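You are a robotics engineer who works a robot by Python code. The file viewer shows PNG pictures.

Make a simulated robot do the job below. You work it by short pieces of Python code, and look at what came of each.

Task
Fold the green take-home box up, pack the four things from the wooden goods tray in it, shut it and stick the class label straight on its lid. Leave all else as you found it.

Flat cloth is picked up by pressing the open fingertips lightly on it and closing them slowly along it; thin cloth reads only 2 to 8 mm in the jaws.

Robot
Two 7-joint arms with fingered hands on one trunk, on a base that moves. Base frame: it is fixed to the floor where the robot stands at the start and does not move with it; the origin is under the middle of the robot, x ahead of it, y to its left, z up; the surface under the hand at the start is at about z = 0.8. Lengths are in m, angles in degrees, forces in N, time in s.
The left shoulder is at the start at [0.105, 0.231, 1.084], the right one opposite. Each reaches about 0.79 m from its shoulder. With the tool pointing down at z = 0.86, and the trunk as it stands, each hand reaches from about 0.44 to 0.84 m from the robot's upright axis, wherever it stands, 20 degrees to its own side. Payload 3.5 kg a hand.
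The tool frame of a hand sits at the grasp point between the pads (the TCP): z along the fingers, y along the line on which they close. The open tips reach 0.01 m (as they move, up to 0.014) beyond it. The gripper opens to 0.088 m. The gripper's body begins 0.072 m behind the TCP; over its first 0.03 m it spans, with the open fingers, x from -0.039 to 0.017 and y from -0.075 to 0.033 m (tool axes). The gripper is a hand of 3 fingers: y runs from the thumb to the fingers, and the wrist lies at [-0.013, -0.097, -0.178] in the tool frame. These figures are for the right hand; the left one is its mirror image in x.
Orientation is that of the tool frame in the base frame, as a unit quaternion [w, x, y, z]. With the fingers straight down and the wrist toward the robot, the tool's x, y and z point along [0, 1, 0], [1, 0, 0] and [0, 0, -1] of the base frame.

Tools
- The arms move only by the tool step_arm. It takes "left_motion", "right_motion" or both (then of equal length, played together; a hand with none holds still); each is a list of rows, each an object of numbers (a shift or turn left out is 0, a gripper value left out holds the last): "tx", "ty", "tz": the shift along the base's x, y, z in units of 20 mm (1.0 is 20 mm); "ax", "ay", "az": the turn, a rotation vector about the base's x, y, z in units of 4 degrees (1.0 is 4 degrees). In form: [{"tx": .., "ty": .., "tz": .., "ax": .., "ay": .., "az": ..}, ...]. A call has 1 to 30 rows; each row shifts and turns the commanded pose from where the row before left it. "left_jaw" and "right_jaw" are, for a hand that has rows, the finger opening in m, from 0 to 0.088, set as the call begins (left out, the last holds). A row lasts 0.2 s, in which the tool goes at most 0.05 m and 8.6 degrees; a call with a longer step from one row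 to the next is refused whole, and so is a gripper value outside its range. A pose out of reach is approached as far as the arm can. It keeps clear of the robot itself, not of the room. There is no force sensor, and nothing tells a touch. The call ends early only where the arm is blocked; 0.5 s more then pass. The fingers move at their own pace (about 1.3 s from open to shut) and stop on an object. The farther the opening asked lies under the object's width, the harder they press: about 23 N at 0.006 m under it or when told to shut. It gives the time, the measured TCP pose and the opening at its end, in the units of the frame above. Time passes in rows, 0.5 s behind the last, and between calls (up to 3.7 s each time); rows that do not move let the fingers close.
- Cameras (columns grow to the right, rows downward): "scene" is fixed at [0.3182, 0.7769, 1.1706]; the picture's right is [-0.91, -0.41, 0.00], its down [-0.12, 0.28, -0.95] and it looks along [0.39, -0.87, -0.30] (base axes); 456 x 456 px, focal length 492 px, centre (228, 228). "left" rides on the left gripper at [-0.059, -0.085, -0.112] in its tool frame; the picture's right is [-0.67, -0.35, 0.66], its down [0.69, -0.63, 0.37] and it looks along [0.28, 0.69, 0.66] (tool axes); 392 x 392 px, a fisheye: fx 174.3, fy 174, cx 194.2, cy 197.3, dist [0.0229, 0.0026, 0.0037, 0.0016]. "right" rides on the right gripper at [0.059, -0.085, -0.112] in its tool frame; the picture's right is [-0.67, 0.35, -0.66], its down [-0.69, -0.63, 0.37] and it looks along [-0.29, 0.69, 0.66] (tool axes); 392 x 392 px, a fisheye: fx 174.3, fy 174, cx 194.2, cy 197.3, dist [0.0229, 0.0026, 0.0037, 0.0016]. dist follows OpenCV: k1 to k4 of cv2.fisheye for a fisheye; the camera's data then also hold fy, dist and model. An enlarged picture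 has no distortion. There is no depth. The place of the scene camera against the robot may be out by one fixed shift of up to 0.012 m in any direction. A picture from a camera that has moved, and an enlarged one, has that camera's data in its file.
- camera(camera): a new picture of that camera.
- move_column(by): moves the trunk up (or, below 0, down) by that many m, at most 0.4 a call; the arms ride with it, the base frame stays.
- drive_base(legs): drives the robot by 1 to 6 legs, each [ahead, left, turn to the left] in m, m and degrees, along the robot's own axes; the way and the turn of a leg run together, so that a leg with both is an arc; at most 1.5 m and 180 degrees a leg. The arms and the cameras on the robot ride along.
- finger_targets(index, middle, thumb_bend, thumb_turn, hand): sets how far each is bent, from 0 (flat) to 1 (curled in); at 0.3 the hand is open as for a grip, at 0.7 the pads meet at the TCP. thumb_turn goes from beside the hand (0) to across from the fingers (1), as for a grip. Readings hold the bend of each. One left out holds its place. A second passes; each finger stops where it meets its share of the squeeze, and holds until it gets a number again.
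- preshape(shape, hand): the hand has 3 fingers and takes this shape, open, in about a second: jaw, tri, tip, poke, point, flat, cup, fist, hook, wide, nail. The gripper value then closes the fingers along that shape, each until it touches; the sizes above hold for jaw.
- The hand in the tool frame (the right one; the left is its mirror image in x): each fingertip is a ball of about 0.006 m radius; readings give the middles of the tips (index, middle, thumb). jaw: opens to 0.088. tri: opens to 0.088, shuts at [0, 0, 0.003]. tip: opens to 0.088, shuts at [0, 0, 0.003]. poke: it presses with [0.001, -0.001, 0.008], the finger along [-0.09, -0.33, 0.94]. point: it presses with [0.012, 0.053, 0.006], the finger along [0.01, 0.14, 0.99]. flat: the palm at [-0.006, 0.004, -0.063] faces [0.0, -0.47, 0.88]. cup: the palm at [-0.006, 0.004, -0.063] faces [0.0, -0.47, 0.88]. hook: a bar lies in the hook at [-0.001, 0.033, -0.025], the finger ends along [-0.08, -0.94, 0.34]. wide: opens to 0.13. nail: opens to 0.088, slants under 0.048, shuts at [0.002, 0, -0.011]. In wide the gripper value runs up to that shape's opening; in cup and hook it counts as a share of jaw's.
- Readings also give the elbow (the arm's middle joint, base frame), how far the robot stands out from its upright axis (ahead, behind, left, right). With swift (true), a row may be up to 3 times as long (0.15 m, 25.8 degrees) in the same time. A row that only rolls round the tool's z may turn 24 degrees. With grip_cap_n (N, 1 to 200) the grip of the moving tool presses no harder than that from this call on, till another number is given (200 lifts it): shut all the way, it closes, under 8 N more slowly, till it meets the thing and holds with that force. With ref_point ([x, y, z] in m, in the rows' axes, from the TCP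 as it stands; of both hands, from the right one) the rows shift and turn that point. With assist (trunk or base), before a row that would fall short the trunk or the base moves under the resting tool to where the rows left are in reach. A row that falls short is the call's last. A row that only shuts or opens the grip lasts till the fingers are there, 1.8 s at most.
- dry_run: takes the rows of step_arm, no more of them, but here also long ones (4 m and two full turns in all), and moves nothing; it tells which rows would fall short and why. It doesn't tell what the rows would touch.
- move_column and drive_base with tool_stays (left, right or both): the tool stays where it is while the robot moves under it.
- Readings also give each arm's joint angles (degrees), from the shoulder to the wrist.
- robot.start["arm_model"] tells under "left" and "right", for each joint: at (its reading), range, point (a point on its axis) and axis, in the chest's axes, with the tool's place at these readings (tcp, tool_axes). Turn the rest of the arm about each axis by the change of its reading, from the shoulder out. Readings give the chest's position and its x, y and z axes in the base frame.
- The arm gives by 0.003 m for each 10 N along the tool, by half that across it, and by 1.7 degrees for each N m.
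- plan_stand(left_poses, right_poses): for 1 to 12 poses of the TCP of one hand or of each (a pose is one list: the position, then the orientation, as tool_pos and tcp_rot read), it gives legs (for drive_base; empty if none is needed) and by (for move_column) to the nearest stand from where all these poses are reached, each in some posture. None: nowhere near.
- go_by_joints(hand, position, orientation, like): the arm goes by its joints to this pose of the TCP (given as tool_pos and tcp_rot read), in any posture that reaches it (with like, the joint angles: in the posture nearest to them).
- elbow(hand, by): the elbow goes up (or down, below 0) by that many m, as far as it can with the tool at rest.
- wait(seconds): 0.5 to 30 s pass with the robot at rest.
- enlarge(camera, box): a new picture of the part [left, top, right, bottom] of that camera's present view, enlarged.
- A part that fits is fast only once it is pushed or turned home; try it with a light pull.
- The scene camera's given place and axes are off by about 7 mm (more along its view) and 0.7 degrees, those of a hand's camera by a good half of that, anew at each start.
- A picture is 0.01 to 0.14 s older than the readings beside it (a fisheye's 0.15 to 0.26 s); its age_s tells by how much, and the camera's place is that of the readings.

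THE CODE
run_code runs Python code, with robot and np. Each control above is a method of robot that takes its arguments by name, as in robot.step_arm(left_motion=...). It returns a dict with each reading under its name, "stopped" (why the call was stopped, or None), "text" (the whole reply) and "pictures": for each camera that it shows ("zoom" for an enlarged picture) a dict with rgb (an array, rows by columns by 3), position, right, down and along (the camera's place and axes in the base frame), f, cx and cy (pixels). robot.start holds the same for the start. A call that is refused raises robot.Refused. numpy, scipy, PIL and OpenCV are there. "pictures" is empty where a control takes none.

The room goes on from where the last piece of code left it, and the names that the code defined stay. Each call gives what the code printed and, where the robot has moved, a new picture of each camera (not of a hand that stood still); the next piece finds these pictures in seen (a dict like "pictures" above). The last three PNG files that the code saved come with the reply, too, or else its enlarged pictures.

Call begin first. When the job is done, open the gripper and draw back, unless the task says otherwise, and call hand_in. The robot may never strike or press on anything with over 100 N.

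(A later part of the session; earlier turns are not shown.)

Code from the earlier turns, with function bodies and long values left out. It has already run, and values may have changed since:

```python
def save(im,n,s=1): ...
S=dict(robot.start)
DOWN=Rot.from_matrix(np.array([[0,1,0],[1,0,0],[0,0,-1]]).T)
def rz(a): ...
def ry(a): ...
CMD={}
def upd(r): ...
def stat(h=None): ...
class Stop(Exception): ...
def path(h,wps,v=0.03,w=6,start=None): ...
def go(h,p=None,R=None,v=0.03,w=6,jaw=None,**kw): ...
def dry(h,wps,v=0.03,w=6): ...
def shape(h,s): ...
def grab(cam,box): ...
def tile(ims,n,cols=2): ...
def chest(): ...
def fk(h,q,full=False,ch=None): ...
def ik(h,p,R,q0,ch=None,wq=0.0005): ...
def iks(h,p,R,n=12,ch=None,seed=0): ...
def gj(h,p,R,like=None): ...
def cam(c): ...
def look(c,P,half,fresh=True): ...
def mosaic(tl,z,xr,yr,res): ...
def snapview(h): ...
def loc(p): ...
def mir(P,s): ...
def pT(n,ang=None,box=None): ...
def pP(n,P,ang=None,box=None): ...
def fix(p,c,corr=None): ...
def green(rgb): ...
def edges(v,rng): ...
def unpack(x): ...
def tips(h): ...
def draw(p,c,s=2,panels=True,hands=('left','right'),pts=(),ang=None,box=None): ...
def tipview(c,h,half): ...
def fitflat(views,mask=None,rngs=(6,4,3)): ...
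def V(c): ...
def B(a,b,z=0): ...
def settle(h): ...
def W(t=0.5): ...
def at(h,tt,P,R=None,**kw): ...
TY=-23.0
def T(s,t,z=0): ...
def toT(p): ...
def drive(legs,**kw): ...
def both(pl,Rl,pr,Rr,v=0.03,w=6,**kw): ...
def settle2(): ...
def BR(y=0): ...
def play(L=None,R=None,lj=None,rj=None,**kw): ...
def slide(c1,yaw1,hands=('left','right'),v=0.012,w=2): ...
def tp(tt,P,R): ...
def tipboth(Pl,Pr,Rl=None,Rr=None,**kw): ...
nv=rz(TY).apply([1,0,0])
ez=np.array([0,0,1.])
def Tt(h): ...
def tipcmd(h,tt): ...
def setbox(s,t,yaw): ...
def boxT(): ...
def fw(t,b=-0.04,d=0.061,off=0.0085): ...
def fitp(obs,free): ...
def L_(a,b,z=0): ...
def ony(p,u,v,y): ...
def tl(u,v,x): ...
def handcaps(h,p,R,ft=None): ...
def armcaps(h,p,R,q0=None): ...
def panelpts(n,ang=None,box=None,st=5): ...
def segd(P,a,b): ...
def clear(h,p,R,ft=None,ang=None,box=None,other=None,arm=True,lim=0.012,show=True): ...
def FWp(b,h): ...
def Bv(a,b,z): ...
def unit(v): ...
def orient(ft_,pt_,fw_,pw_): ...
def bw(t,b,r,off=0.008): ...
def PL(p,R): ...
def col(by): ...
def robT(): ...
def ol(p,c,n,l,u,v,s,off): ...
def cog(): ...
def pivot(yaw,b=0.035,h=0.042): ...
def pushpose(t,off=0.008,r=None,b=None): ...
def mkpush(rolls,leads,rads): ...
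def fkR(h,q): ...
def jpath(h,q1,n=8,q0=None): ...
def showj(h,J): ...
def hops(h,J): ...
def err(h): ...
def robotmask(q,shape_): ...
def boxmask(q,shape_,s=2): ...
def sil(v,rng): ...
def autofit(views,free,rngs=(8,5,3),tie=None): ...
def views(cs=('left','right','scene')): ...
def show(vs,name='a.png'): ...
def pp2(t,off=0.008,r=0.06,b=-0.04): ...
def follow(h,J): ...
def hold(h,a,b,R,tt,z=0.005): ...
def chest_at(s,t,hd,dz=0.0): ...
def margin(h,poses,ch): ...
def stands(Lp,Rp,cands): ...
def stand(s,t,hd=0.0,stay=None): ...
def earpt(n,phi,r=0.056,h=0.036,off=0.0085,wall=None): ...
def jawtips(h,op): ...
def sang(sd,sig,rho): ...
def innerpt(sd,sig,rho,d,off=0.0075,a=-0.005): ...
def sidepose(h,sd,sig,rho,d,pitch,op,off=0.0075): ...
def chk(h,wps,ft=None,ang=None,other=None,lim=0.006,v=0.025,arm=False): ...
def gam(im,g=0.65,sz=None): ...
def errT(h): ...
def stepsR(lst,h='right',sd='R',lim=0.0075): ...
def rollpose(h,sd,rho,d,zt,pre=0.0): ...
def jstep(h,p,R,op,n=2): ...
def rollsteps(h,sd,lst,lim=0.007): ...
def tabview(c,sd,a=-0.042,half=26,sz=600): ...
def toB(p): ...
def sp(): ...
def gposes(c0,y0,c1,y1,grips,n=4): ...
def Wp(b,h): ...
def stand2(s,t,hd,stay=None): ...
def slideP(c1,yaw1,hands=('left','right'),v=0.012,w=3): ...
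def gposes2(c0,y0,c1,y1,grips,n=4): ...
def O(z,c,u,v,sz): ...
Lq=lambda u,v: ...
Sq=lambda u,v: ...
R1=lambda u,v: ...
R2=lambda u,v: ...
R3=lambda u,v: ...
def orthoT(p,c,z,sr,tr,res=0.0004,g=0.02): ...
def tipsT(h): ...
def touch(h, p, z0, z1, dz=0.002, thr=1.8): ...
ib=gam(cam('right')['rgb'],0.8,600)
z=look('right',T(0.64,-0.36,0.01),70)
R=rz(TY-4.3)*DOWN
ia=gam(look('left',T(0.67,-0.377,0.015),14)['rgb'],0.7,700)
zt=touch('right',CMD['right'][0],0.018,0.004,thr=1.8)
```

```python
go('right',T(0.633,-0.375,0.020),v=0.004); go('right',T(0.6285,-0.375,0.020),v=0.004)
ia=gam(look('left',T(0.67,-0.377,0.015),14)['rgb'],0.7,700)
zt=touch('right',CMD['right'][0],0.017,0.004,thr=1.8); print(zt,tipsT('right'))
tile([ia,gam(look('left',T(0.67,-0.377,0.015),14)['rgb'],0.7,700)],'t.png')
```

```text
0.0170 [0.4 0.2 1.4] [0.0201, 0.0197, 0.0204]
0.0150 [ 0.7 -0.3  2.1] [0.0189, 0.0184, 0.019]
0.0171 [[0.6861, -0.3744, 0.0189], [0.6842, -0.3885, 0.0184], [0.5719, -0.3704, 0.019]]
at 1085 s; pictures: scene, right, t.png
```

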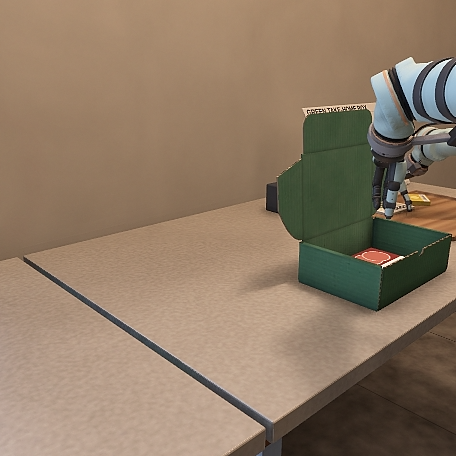

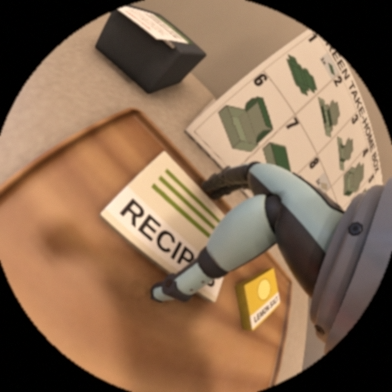

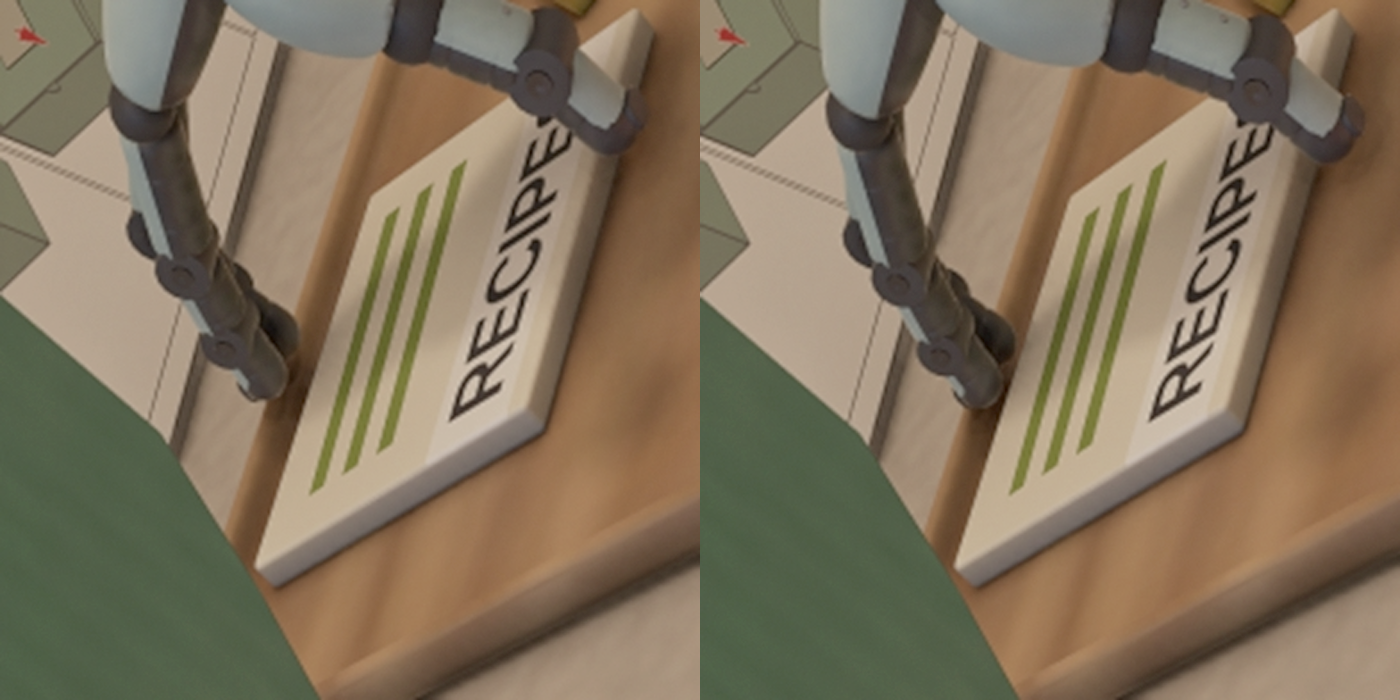

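```python
for s_,z_ in [(0.628,0.013),(0.627,0.011),(0.625,0.0095),(0.621,0.009),(0.614,0.009)]:
    go('right',T(s_,-0.375+(0.6285-s_)*0.075,z_),v=0.003); e=errT('right'); print(s_,z_,e,tipsT('right'))
    if e[2]>4.5: break
tile([gam(look('left',T(0.66,-0.377,0.015),14)['rgb'],0.7,700),gam(look('right',T(0.63,-0.377,0.015),90)['rgb'],0.9,700)],'t.png')
```

```text
0.628 0.013 [-0.4 -1.1  1.6] [[0.6846, -0.3752, 0.0163], [0.6827, -0.3893, 0.0159], [0.5703, -0.3711, 0.0166]]
0.627 0.011 [ 0.5 -2.1  1.4] [[0.6844, -0.3761, 0.0142], [0.6825, -0.3902, 0.0137], [0.5702, -0.3721, 0.0143]]
0.625 0.0095 [ 0.7 -0.6  2.6] [[0.6826, -0.3746, 0.0141], [0.6827, -0.3886, 0.013], [0.5684, -0.3703, 0.0138]]
0.621 0.009 [-0.2 -0.8  1.9] [[0.6777, -0.3744, 0.0131], [0.6769, -0.3885, 0.0123], [0.5635, -0.3703, 0.0124]]
0.614 0.009 [-0.7  0.2  3.3] [[0.6702, -0.3728, 0.0145], [0.6694, -0.387, 0.0138], [0.556, -0.3687, 0.0137]]
at 1089 s; pictures: scene, right, t.png
```

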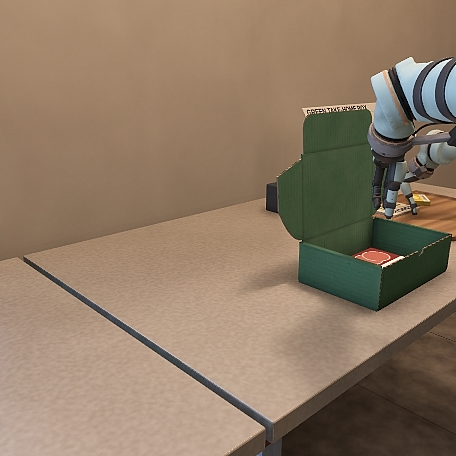

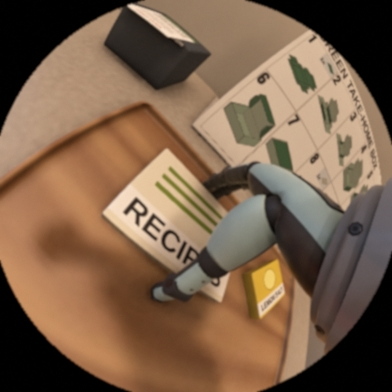

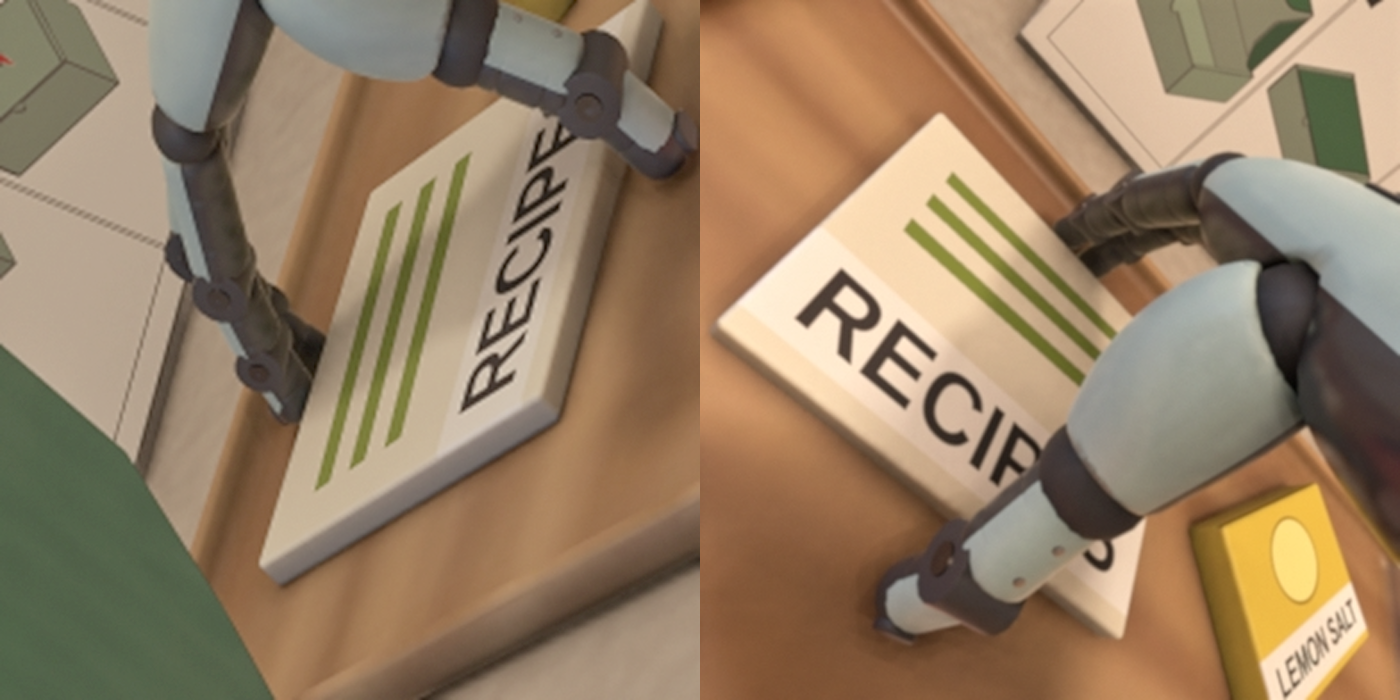

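```python
go('right',T(0.619,-0.3745,0.0125),v=0.003)
play(R=[CMD['right']]*7,rj=0.072,grip_cap_n=10); print(S['right_opening'],errT('right'),tipsT('right'))
ia=gam(look('left',T(0.63,-0.377,0.02),18)['rgb'],0.7,700)
go('right',CMD['right'][0]+0.016*ez,v=0.003); W(1.5); print(S['right_opening'],errT('right'),tipsT('right'))
tile([ia,gam(look('left',T(0.63,-0.377,0.02),18)['rgb'],0.7,700)],'t.png')
```

```text
0.0915 [-1.8  0.2  3.1] [[0.6666, -0.3734, 0.014], [0.6663, -0.3868, 0.0127], [0.568, -0.3708, 0.0143]]
0.0725 [-0.  -0.3 -0.1] [[0.6617, -0.3731, 0.0243], [0.6598, -0.3875, 0.026], [0.576, -0.3714, 0.0249]]
at 1095 s; pictures: scene, right, t.png
```

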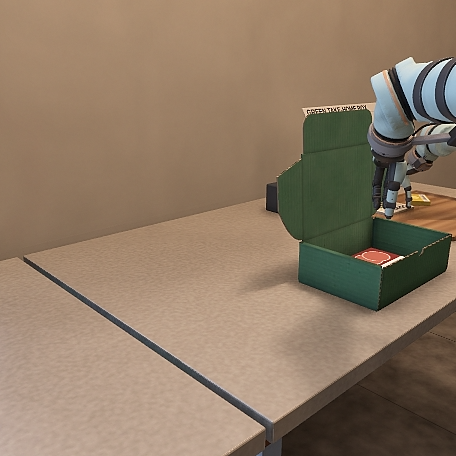

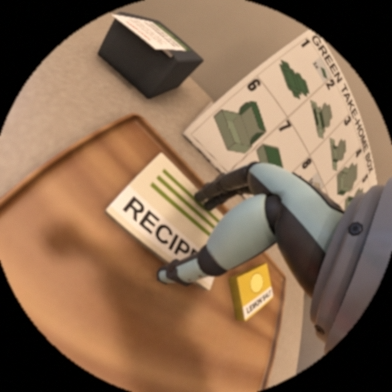

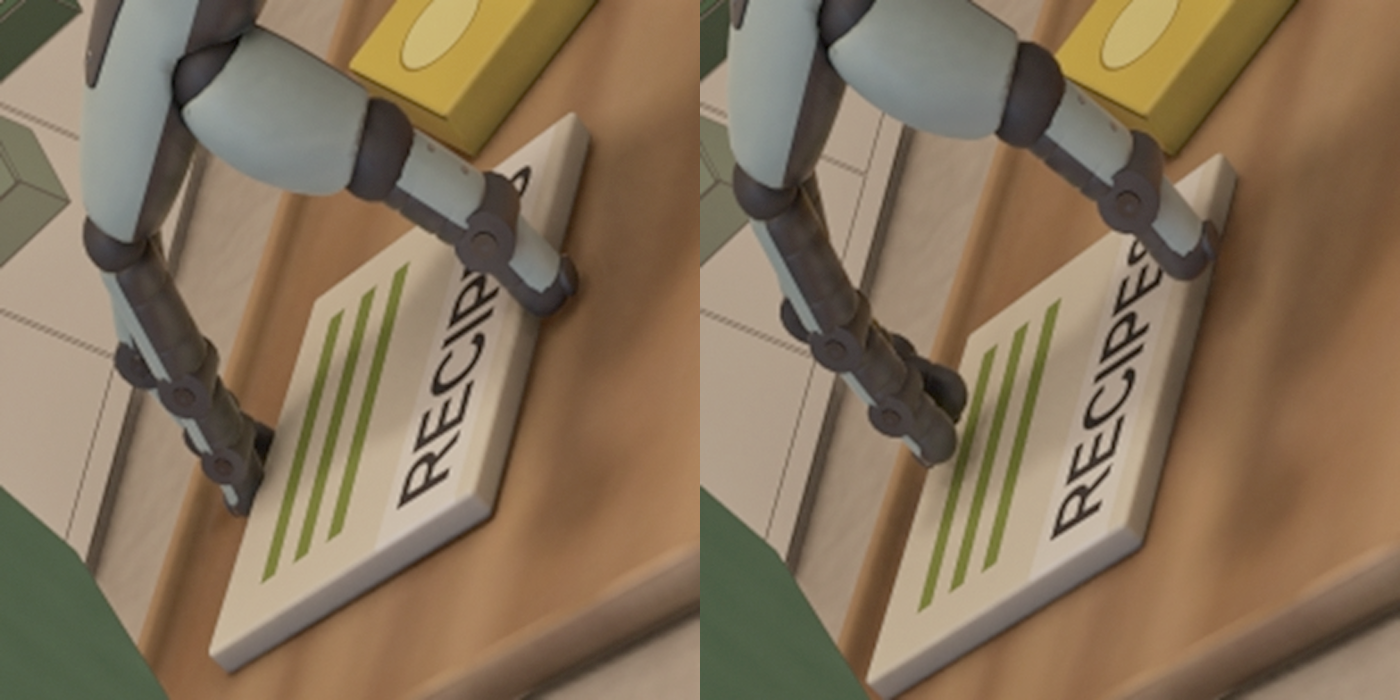

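```python
go('right',T(0.60,-0.377,0.06),rz(TY-4.3)*ry(8)*DOWN,v=0.01,jaw=0.106); settle('right')
z=look('right',T(0.63,-0.36,0.01),75)
print({k:v for k,v in S.items() if 'bend' in k or 'finger' in k})
tile([orthoT(z,'right',0.010,(0.56,0.74),(-0.48,-0.26),res=0.0003),gam(look('left',tips('right')[0],7)['rgb'],0.6,600),gam(look('left',tips('right')[2],7)['rgb'],0.6,600)],'t.png')
```

```text
{'left_bend': [0.52, 0.51, 0.51, 1.0], 'left_fingertips': [[-0.0056, 0.0261, 0.0029], [0.009, 0.0262, 0.004], [-0.0004, -0.027, 0.0023]], 'right_bend': [0.25, 0.24, 0.0, 1.0], 'right_fingertips': [[0.0045, 0.0583, -0.0031], [-0.0102, 0.0591, -0.0014], [0.0004, -0.059, -0.0038]]}
at 1097 s; pictures: scene, right, t.png
```

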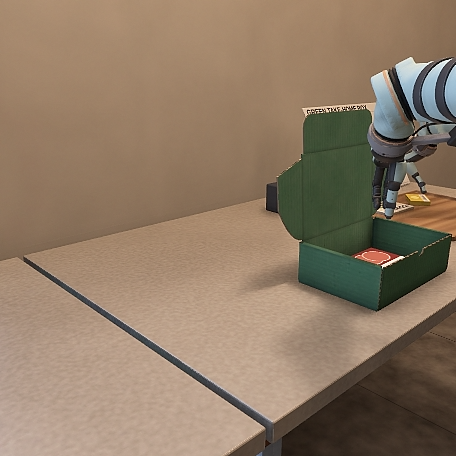

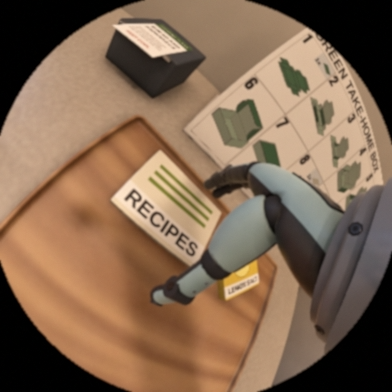

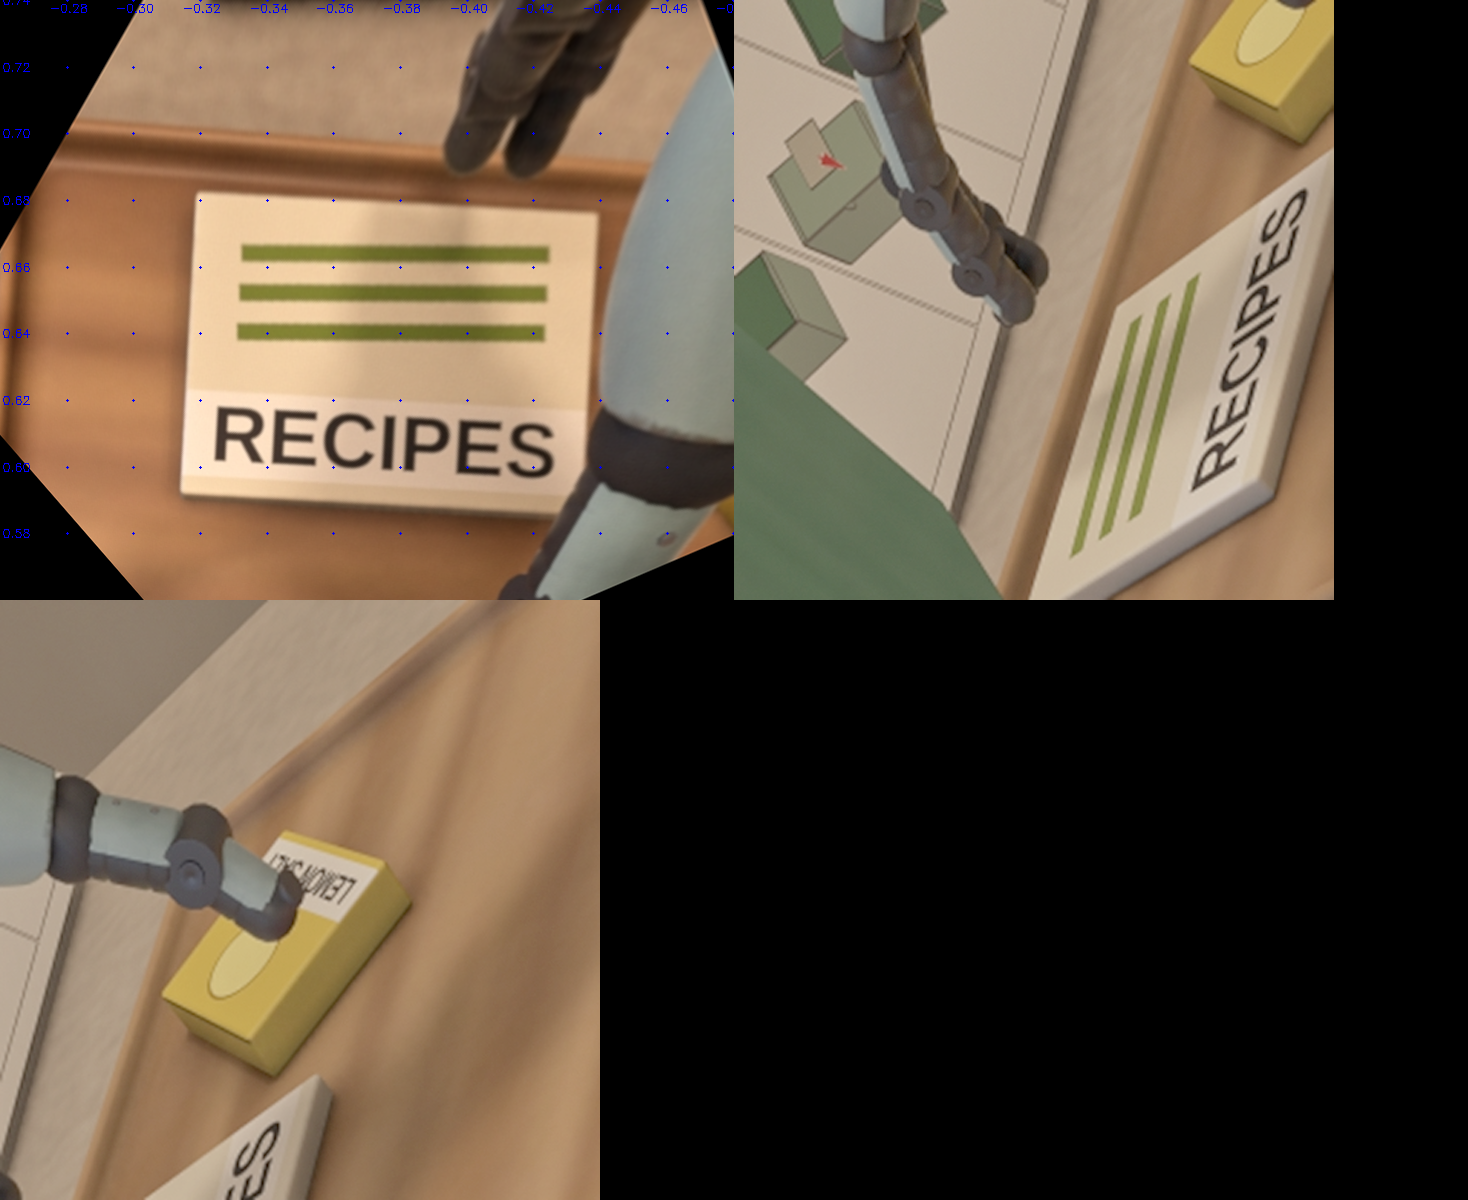

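```python
R=rz(TY-3.3)*DOWN
go('right',T(0.6255,-0.375,0.024),R,v=0.01); settle('right'); print(S['right_opening'],tipsT('right'))
for s_,z_ in [(0.6255,0.016),(0.625,0.012),(0.623,0.009),(0.619,0.0085)]:
    go('right',T(s_,-0.375,z_),v=0.003); e=errT('right'); print(s_,z_,e,tipsT('right'))
    if e[2]>4.5: raise Stop('rim')
go('right',T(0.54,-0.371,0.009),v=0.008); print(errT('right'),tipsT('right'))
print(S['right_bend'])
z=look('right',T(0.55,-0.36,0.01),100)
tile([orthoT(z,'right',0.010,(0.46,0.72),(-0.50,-0.24),res=0.0004),gam(look('left',T(0.55,-0.37,0.02),16)['rgb'],0.6,650)],'t.png')
```

```text
0.1061 [[0.6848, -0.3728, 0.0263], [0.6848, -0.3876, 0.0246], [0.5662, -0.3696, 0.0273]]
0.6255 0.016 [-0.1  1.4 -0.2] [[0.6839, -0.3726, 0.0188], [0.6838, -0.3873, 0.0171], [0.5653, -0.3694, 0.0198]]
0.625 0.012 [1.7 1.7 0.1] [[0.6852, -0.3723, 0.015], [0.6851, -0.387, 0.0133], [0.5665, -0.369, 0.0162]]
0.623 0.009 [1.4 2.8 2.6] [[0.6837, -0.3703, 0.014], [0.6838, -0.3848, 0.0139], [0.5642, -0.368, 0.0155]]
0.619 0.0085 [1.9 3.  0.7] [[0.6802, -0.3701, 0.0117], [0.6804, -0.3845, 0.0115], [0.5607, -0.3677, 0.013]]
[1.5 1.1 1.8] [[0.6008, -0.3681, 0.0135], [0.5997, -0.3816, 0.013], [0.4813, -0.3657, 0.0144]]
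[0.24, 0.24, 0.0, 1.0]
at 1105 s; pictures: scene, right, t.png
```

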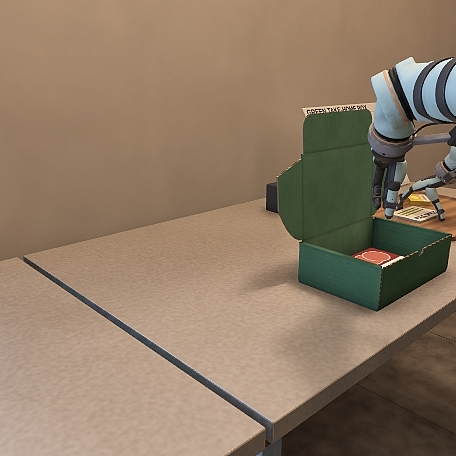

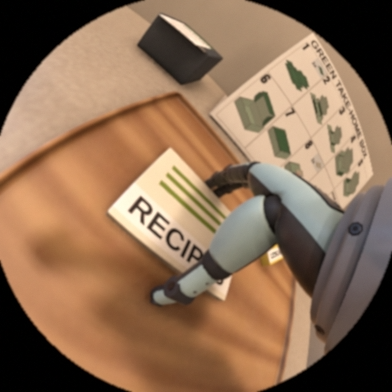

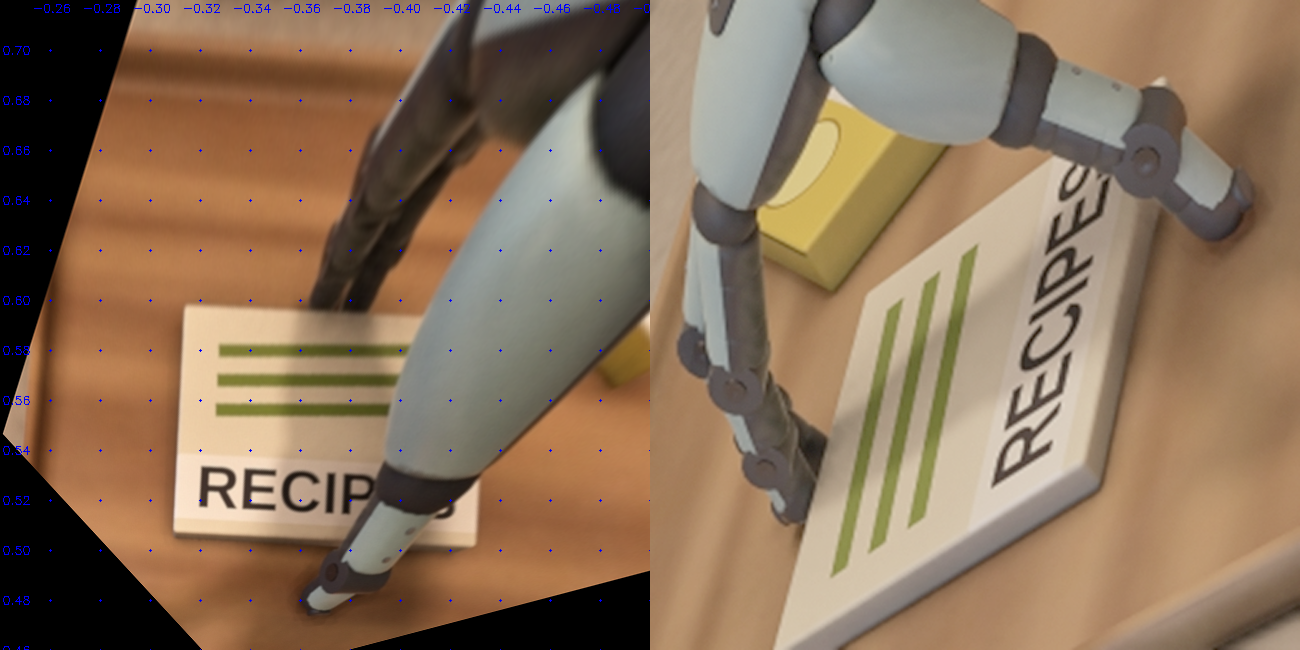

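```python
def fing(h,**kw):
    r=upd(robot.finger_targets(hand=h,**kw)); print(h,S[h+'_bend'],np.round(np.array(S[h+'_fingertips'])*1000,1).tolist(),r['stopped']); return r
tf=np.array([-0.002,0.0587,-0.0025]); Pf=CMD['right'][0]+CMD['right'][1].apply(tf)
R5=rz(TY-2.7)*ry(5)*DOWN
go('right',tp(tf,Pf,R5),R5,v=0.004,w=2,grip_cap_n=8)
fing('right',thumb_bend=0.28); print(errT('right'),tipsT('right'))
save(gam(look('left',T(0.55,-0.37,0.02),16)['rgb'],0.6,800),'t.png')
```

```text
right [0.24, 0.24, 0.26, 1.0] [[5.4, 59.1, -2.4], [-10.1, 59.0, -1.5], [-4.8, -50.0, 1.1]] None
[2.  2.4 0.9] [[0.6012, -0.3666, 0.0128], [0.6003, -0.382, 0.012], [0.4918, -0.3717, 0.0178]]
at 1107 s; pictures: scene, right, t.png
```

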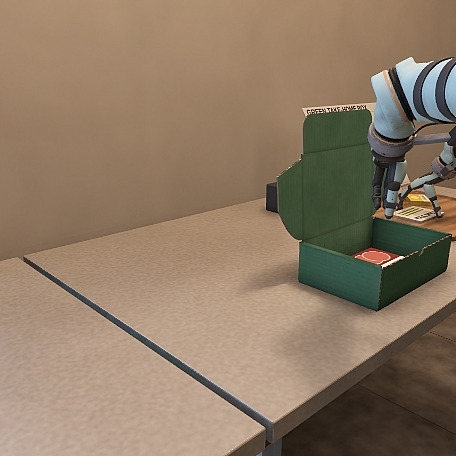

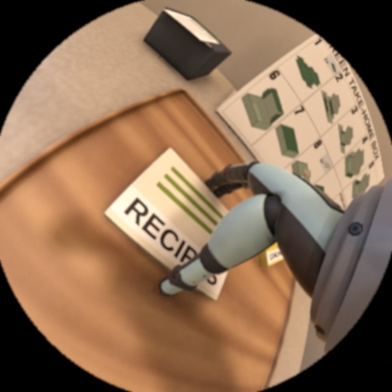

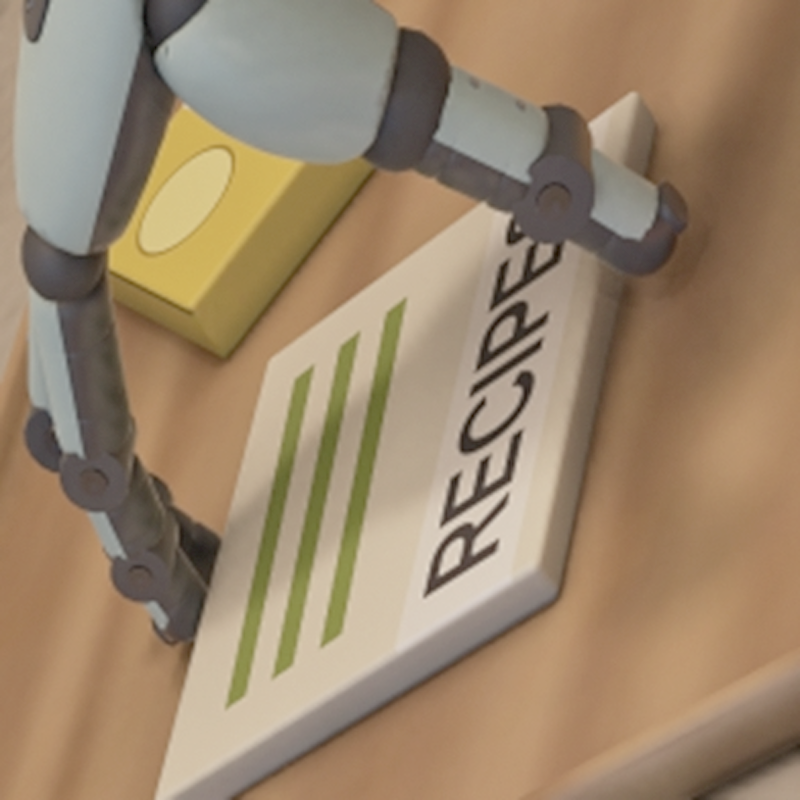

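```python
R3_=rz(TY-2.7)*ry(2.6)*DOWN
go('right',tp(tf,Pf,R3_),R3_,v=0.004,w=2); print(errT('right'),tipsT('right'))
fing('right',thumb_bend=0.50); print(errT('right'),tipsT('right'))
go('right',CMD['right'][0]-0.003*ez,v=0.002); print(errT('right'),tipsT('right'))
ims=[gam(look('left',T(0.55,-0.37,0.02),16)['rgb'],0.6,600)]
for dz in (0.008,0.006,0.008):
    go('right',CMD['right'][0]+dz*ez,v=0.003); print(errT('right'),tipsT('right'),S['right_bend'])
    ims.append(gam(look('left',T(0.55,-0.37,0.02),16)['rgb'],0.6,600))
tile(ims,'t.png')
```

```text
[1.6 1.8 1.5] [[0.6008, -0.3671, 0.0134], [0.6, -0.3826, 0.0125], [0.4904, -0.3727, 0.0149]]
right [0.24, 0.24, 0.34, 1.0] [[5.4, 59.1, -2.4], [-10.1, 59.0, -1.5], [-4.9, -46.0, 1.0]] None
[1.6 1.6 1.5] [[0.6009, -0.3673, 0.0135], [0.6, -0.3828, 0.0126], [0.4953, -0.3729, 0.0139]]
[1.9 1.6 4. ] [[0.6011, -0.3674, 0.0131], [0.6001, -0.3816, 0.0128], [0.4972, -0.3719, 0.012]]
[1.8 2.1 0.4] [[0.601, -0.3669, 0.0168], [0.5991, -0.3809, 0.0148], [0.4914, -0.3704, 0.0178]] [0.24, 0.25, 0.35, 1.0]
[ 1.1  3.2 -0.8] [[0.6003, -0.3657, 0.0216], [0.5978, -0.3794, 0.0204], [0.4907, -0.3694, 0.0226]] [0.24, 0.25, 0.35, 1.0]
[0.  2.1 0.1] [[0.5992, -0.3668, 0.0305], [0.5968, -0.3805, 0.0293], [0.4897, -0.3705, 0.0315]] [0.24, 0.25, 0.35, 1.0]
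at 1112 s; pictures: scene, right, t.png
```

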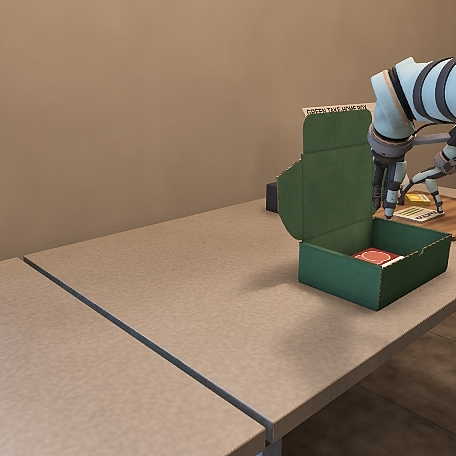

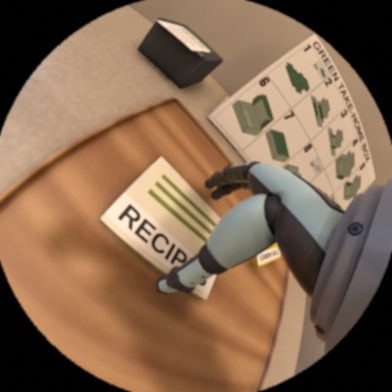

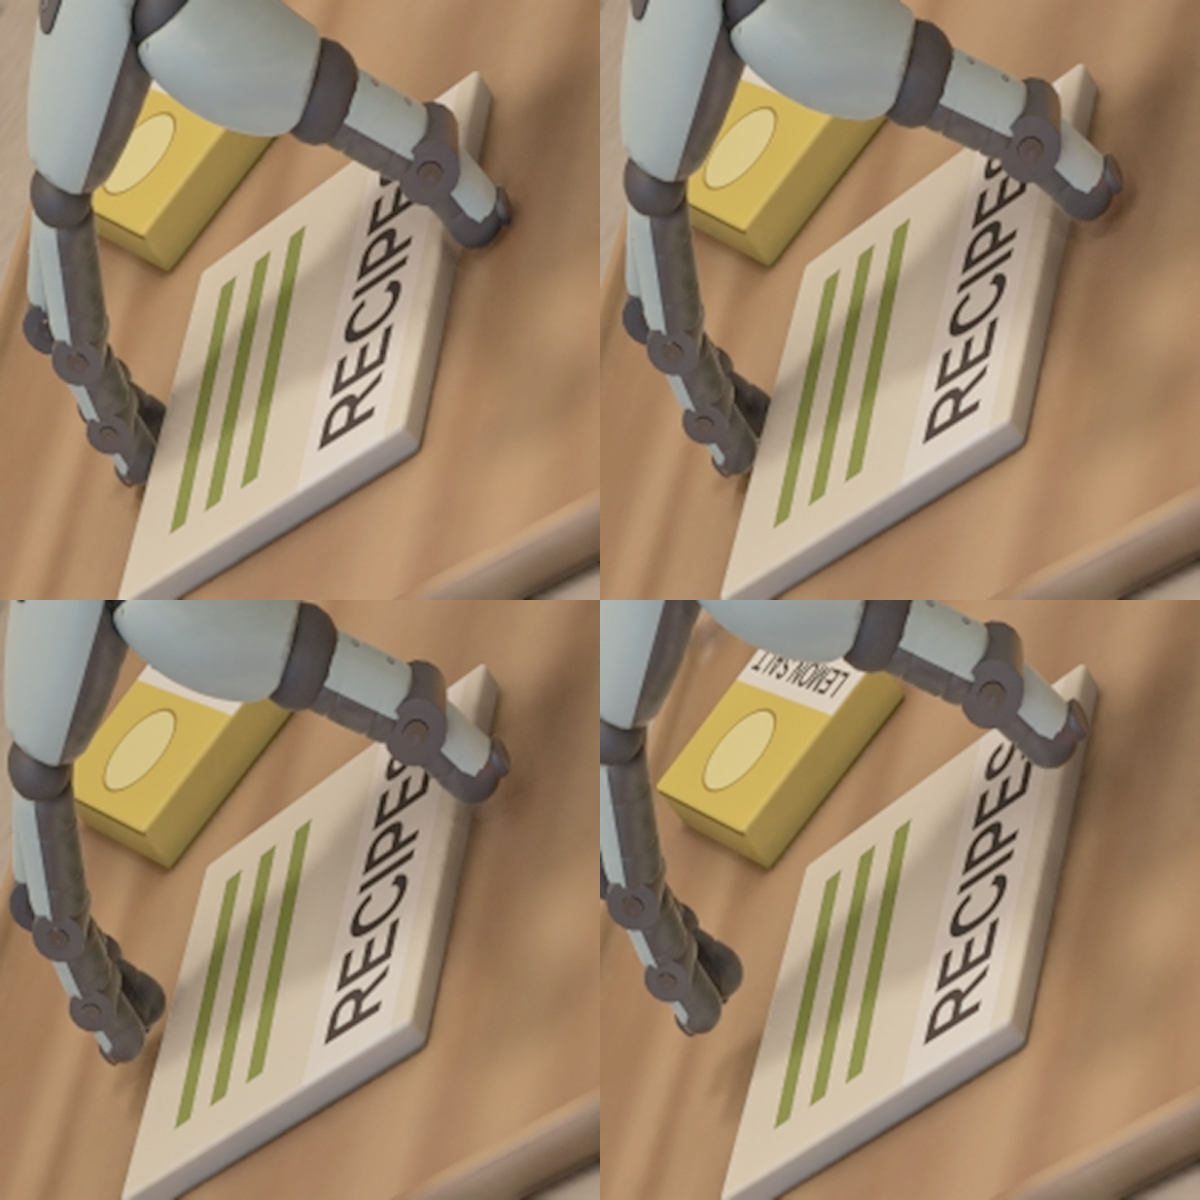

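```python
fing('right',thumb_bend=0.25)
R4=rz(TY-2.7)*ry(4.2)*DOWN
Pf2=Pf+0.002*nv+0.001*ez
go('right',tp(tf,Pf2+0.003*nv+0.006*ez,R4),R4,v=0.005,w=2); go('right',tp(tf,Pf2+0.003*nv,R4),v=0.003); go('right',tp(tf,Pf2-0.003*nv,R4),v=0.003); print(errT('right'),tipsT('right'))
fing('right',thumb_bend=0.40); print(errT('right'),tipsT('right'))
ims=[gam(look('left',T(0.55,-0.37,0.02),16)['rgb'],0.6,600)]
tile(ims,'t.png',1)
```

```text
right [0.24, 0.25, 0.35, 1.0] [[5.4, 59.1, -2.4], [-8.4, 57.3, -1.1], [-5.8, -52.0, 0.0]] None
[ 1.7  2.2 -0.1] [[0.5999, -0.3667, 0.0126], [0.5989, -0.3807, 0.0122], [0.4875, -0.3728, 0.0177]]
right [0.24, 0.24, 0.15, 1.0] [[5.4, 59.1, -2.4], [-8.6, 58.7, -2.0], [-5.0, -49.3, -0.4]] None
[ 1.8  2.2 -0. ] [[0.6, -0.3668, 0.0125], [0.5989, -0.3807, 0.0122], [0.4914, -0.3721, 0.0182]]
at 1117 s; pictures: scene, right, t.png
```

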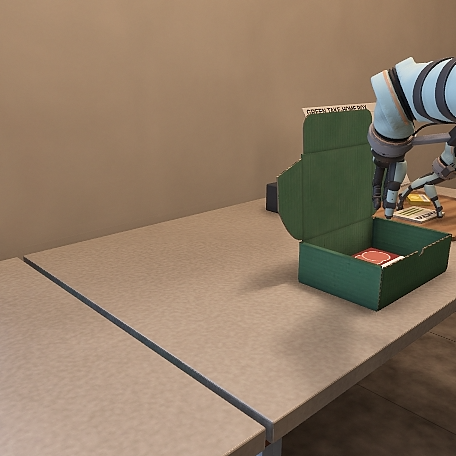

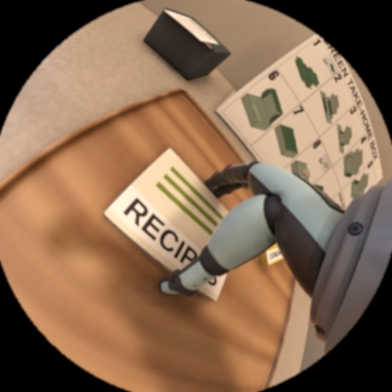

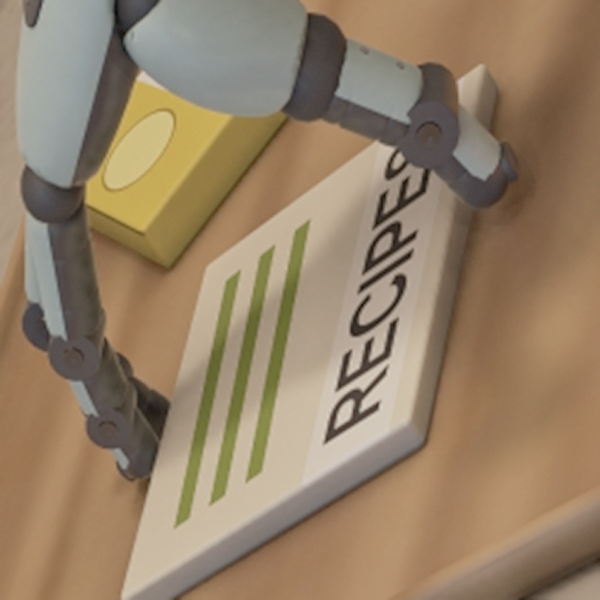

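```python
W(1.5); print(S['right_bend'],np.round(np.array(S['right_fingertips'])*1000,1).tolist())
r=fing('right',thumb_bend=0.42); print(r['text'])
W(1.5); print(S['right_bend'],np.round(np.array(S['right_fingertips'])*1000,1).tolist(),tipsT('right'))
save(gam(look('left',T(0.55,-0.37,0.02),16)['rgb'],0.6,700),'t.png')
```

```text
[0.24, 0.24, 0.15, 1.0] [[5.4, 59.1, -2.4], [-8.6, 58.7, -2.0], [-5.0, -49.3, -0.4]]
right [0.24, 0.24, 0.34, 1.0] [[5.4, 59.1, -2.4], [-8.6, 58.7, -2.0], [-4.4, -49.0, 1.3]] None
time: 1119.2
left_tool_pos: [0.391, -0.0128, 0.9571]
left_tcp_rot: [0.002, 0.989, 0.145, 0.0]
left_opening: 0.0396
left_shape: jaw
left_bend: [0.52, 0.51, 0.51, 1.0]
left_fingertips: [[-0.0056, 0.0261, 0.0029], [0.009, 0.0262, 0.004], [-0.0004, -0.027, 0.0023]]
left_joint angles: [74.3, 105.8, -56.8, 116.9, 135.3, -58.6, -8.1]
left_elbow: [0.1853, 0.3017, 1.1546]
right_tool_pos: [0.3534, -0.5513, 0.8128]
right_tcp_rot: [-0.029, 0.846, 0.532, -0.02]
right_opening: 0.0929
right_shape: fingers
right_bend: [0.24, 0.24, 0.34, 1.0]
right_fingertips: [[0.0054, 0.0591, -0.0024], [-0.0086, 0.0587, -0.002], [-0.0044, -0.049, 0.0013]]
right_joint angles: [86.4, 57.3, -76.5, 87.8, 78.1, -71.4, 81.9]
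right_elbow: [0.0046, -0.6224, 1.0535]
trunk travel left (down, up): [-0.151, 0.304]
robot x, y, heading: [-0.1652, -0.1123, -23.0]
stands out: [0.721, 0.249, 0.595, 0.471]
chest position: [-0.1227, -0.1315, 1.0694]
chest axes: [[0.8921, -0.3811, -0.2427], [0.3926, 0.9197, -0.0007], [0.2235, -0.0946, 0.9701]]
[0.24, 0.24, 0.34, 1.0] [[5.4, 59.1, -2.4], [-8.6, 58.7, -2.0], [-4.4, -49.0, 1.3]] [[0.6, -0.3668, 0.0125], [0.5989, -0.3807, 0.0122], [0.4916, -0.3715, 0.0165]]
at 1121 s; pictures: scene, t.png
```

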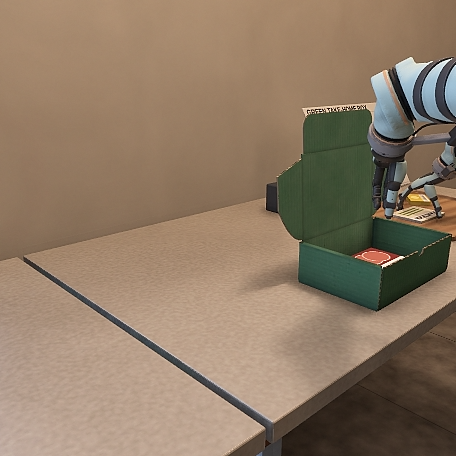

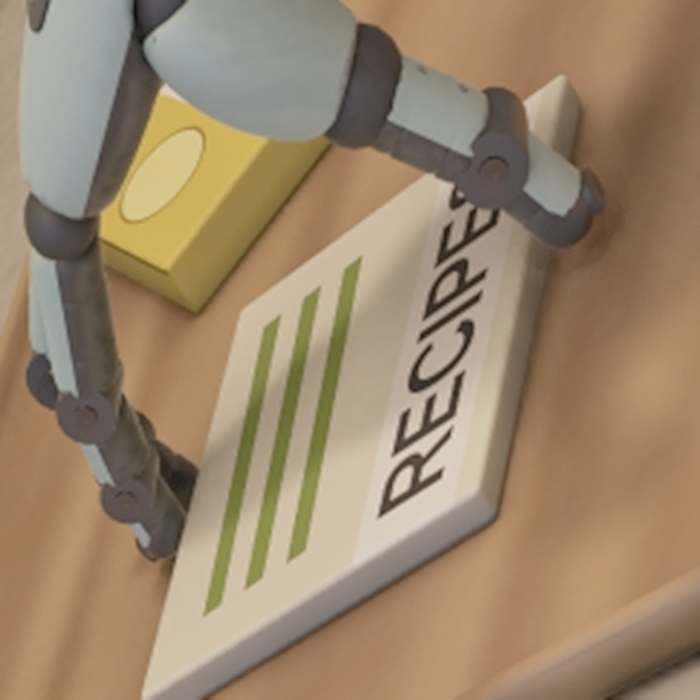

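```python
play(R=[CMD['right']],grip_cap_n=15)
for b in (0.5,0.56):
    fing('right',thumb_bend=b); print(errT('right'),tipsT('right'))
    if S['right_fingertips'][2][1]>-0.044: break
save(gam(look('left',T(0.55,-0.37,0.02),16)['rgb'],0.6,700),'t.png')
```

```text
right [0.24, 0.24, 0.35, 1.0] [[5.4, 59.1, -2.4], [-8.6, 58.7, -2.0], [-2.8, -43.0, 2.2]] None
[ 1.8  2.2 -0. ] [[0.6, -0.3668, 0.0125], [0.5989, -0.3807, 0.0122], [0.4976, -0.3702, 0.0151]]
at 1122 s; pictures: scene, right, t.png
```

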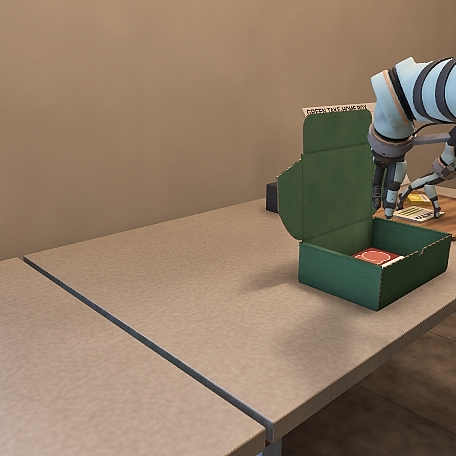

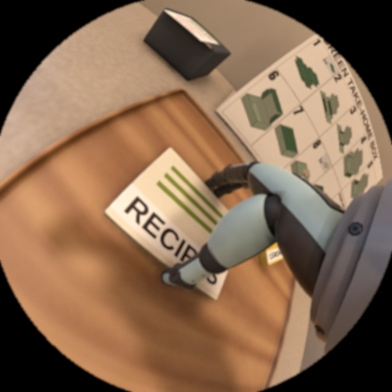

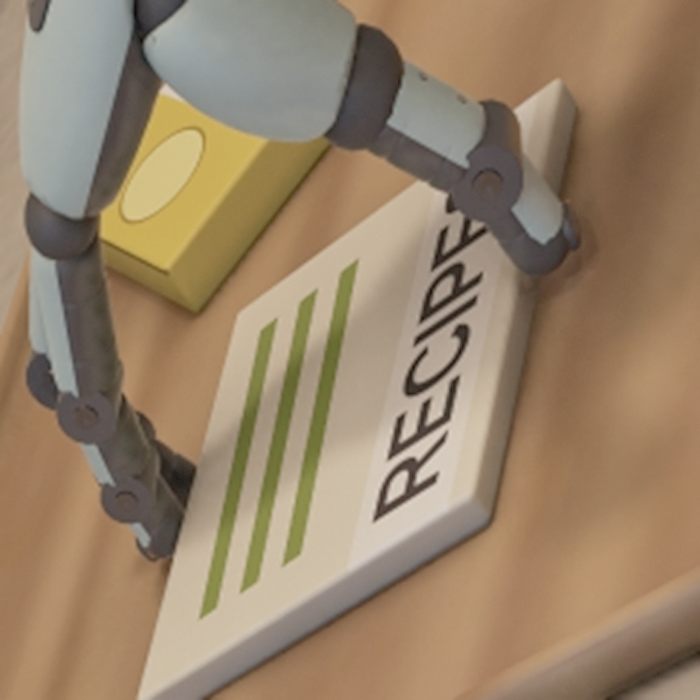

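```python
R3_=rz(TY-2.7)*ry(2.7)*DOWN
go('right',tp(tf,Pf2-0.003*nv-0.001*ez,R3_),R3_,v=0.002,w=1); print(errT('right'),tipsT('right'))
fing('right',thumb_bend=0.6); print(errT('right'),tipsT('right'))
go('right',CMD['right'][0]-0.002*ez,v=0.002); print(errT('right'),tipsT('right'))
ims=[gam(look('left',T(0.55,-0.37,0.02),16)['rgb'],0.6,600)]
for dz in (0.007,0.005,0.008):
    go('right',CMD['right'][0]+dz*ez,v=0.003); print(errT('right'),tipsT('right'),S['right_bend'])
    ims.append(gam(look('left',T(0.55,-0.37,0.02),16)['rgb'],0.6,600))
tile(ims,'t.png')
```

```text
[0.4 1.5 1.3] [[0.5986, -0.3674, 0.0132], [0.5976, -0.3813, 0.0128], [0.4961, -0.371, 0.0126]]
right [0.21, 0.22, 0.33, 0.98] [[4.6, 61.7, -5.1], [-9.0, 62.5, -2.2], [-0.1, -36.3, 4.9]] None
[ 0.9 -0.2  2.5] [[0.6018, -0.37, 0.0161], [0.6019, -0.3836, 0.0133], [0.5033, -0.3703, 0.0113]]
[0.5 0.  4.5] [[0.6014, -0.3696, 0.016], [0.6015, -0.3832, 0.0131], [0.5029, -0.3702, 0.0114]]
[-0.   2.   2.7] [[0.5994, -0.3668, 0.0206], [0.6036, -0.3804, 0.0198], [0.5074, -0.3655, 0.0158]] [0.22, 0.2, 0.33, 0.98]
[ 0.1  1.2 -0.9] [[0.5976, -0.3673, 0.0206], [0.6005, -0.381, 0.0188], [0.5206, -0.3629, 0.0157]] [0.23, 0.22, 0.34, 0.95]
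[0.1 0.9 0.3] [[0.5961, -0.3672, 0.0294], [0.5987, -0.3811, 0.0289], [0.5274, -0.3598, 0.0254]] [0.25, 0.23, 0.33, 0.92]
at 1128 s; pictures: scene, right, t.png
```

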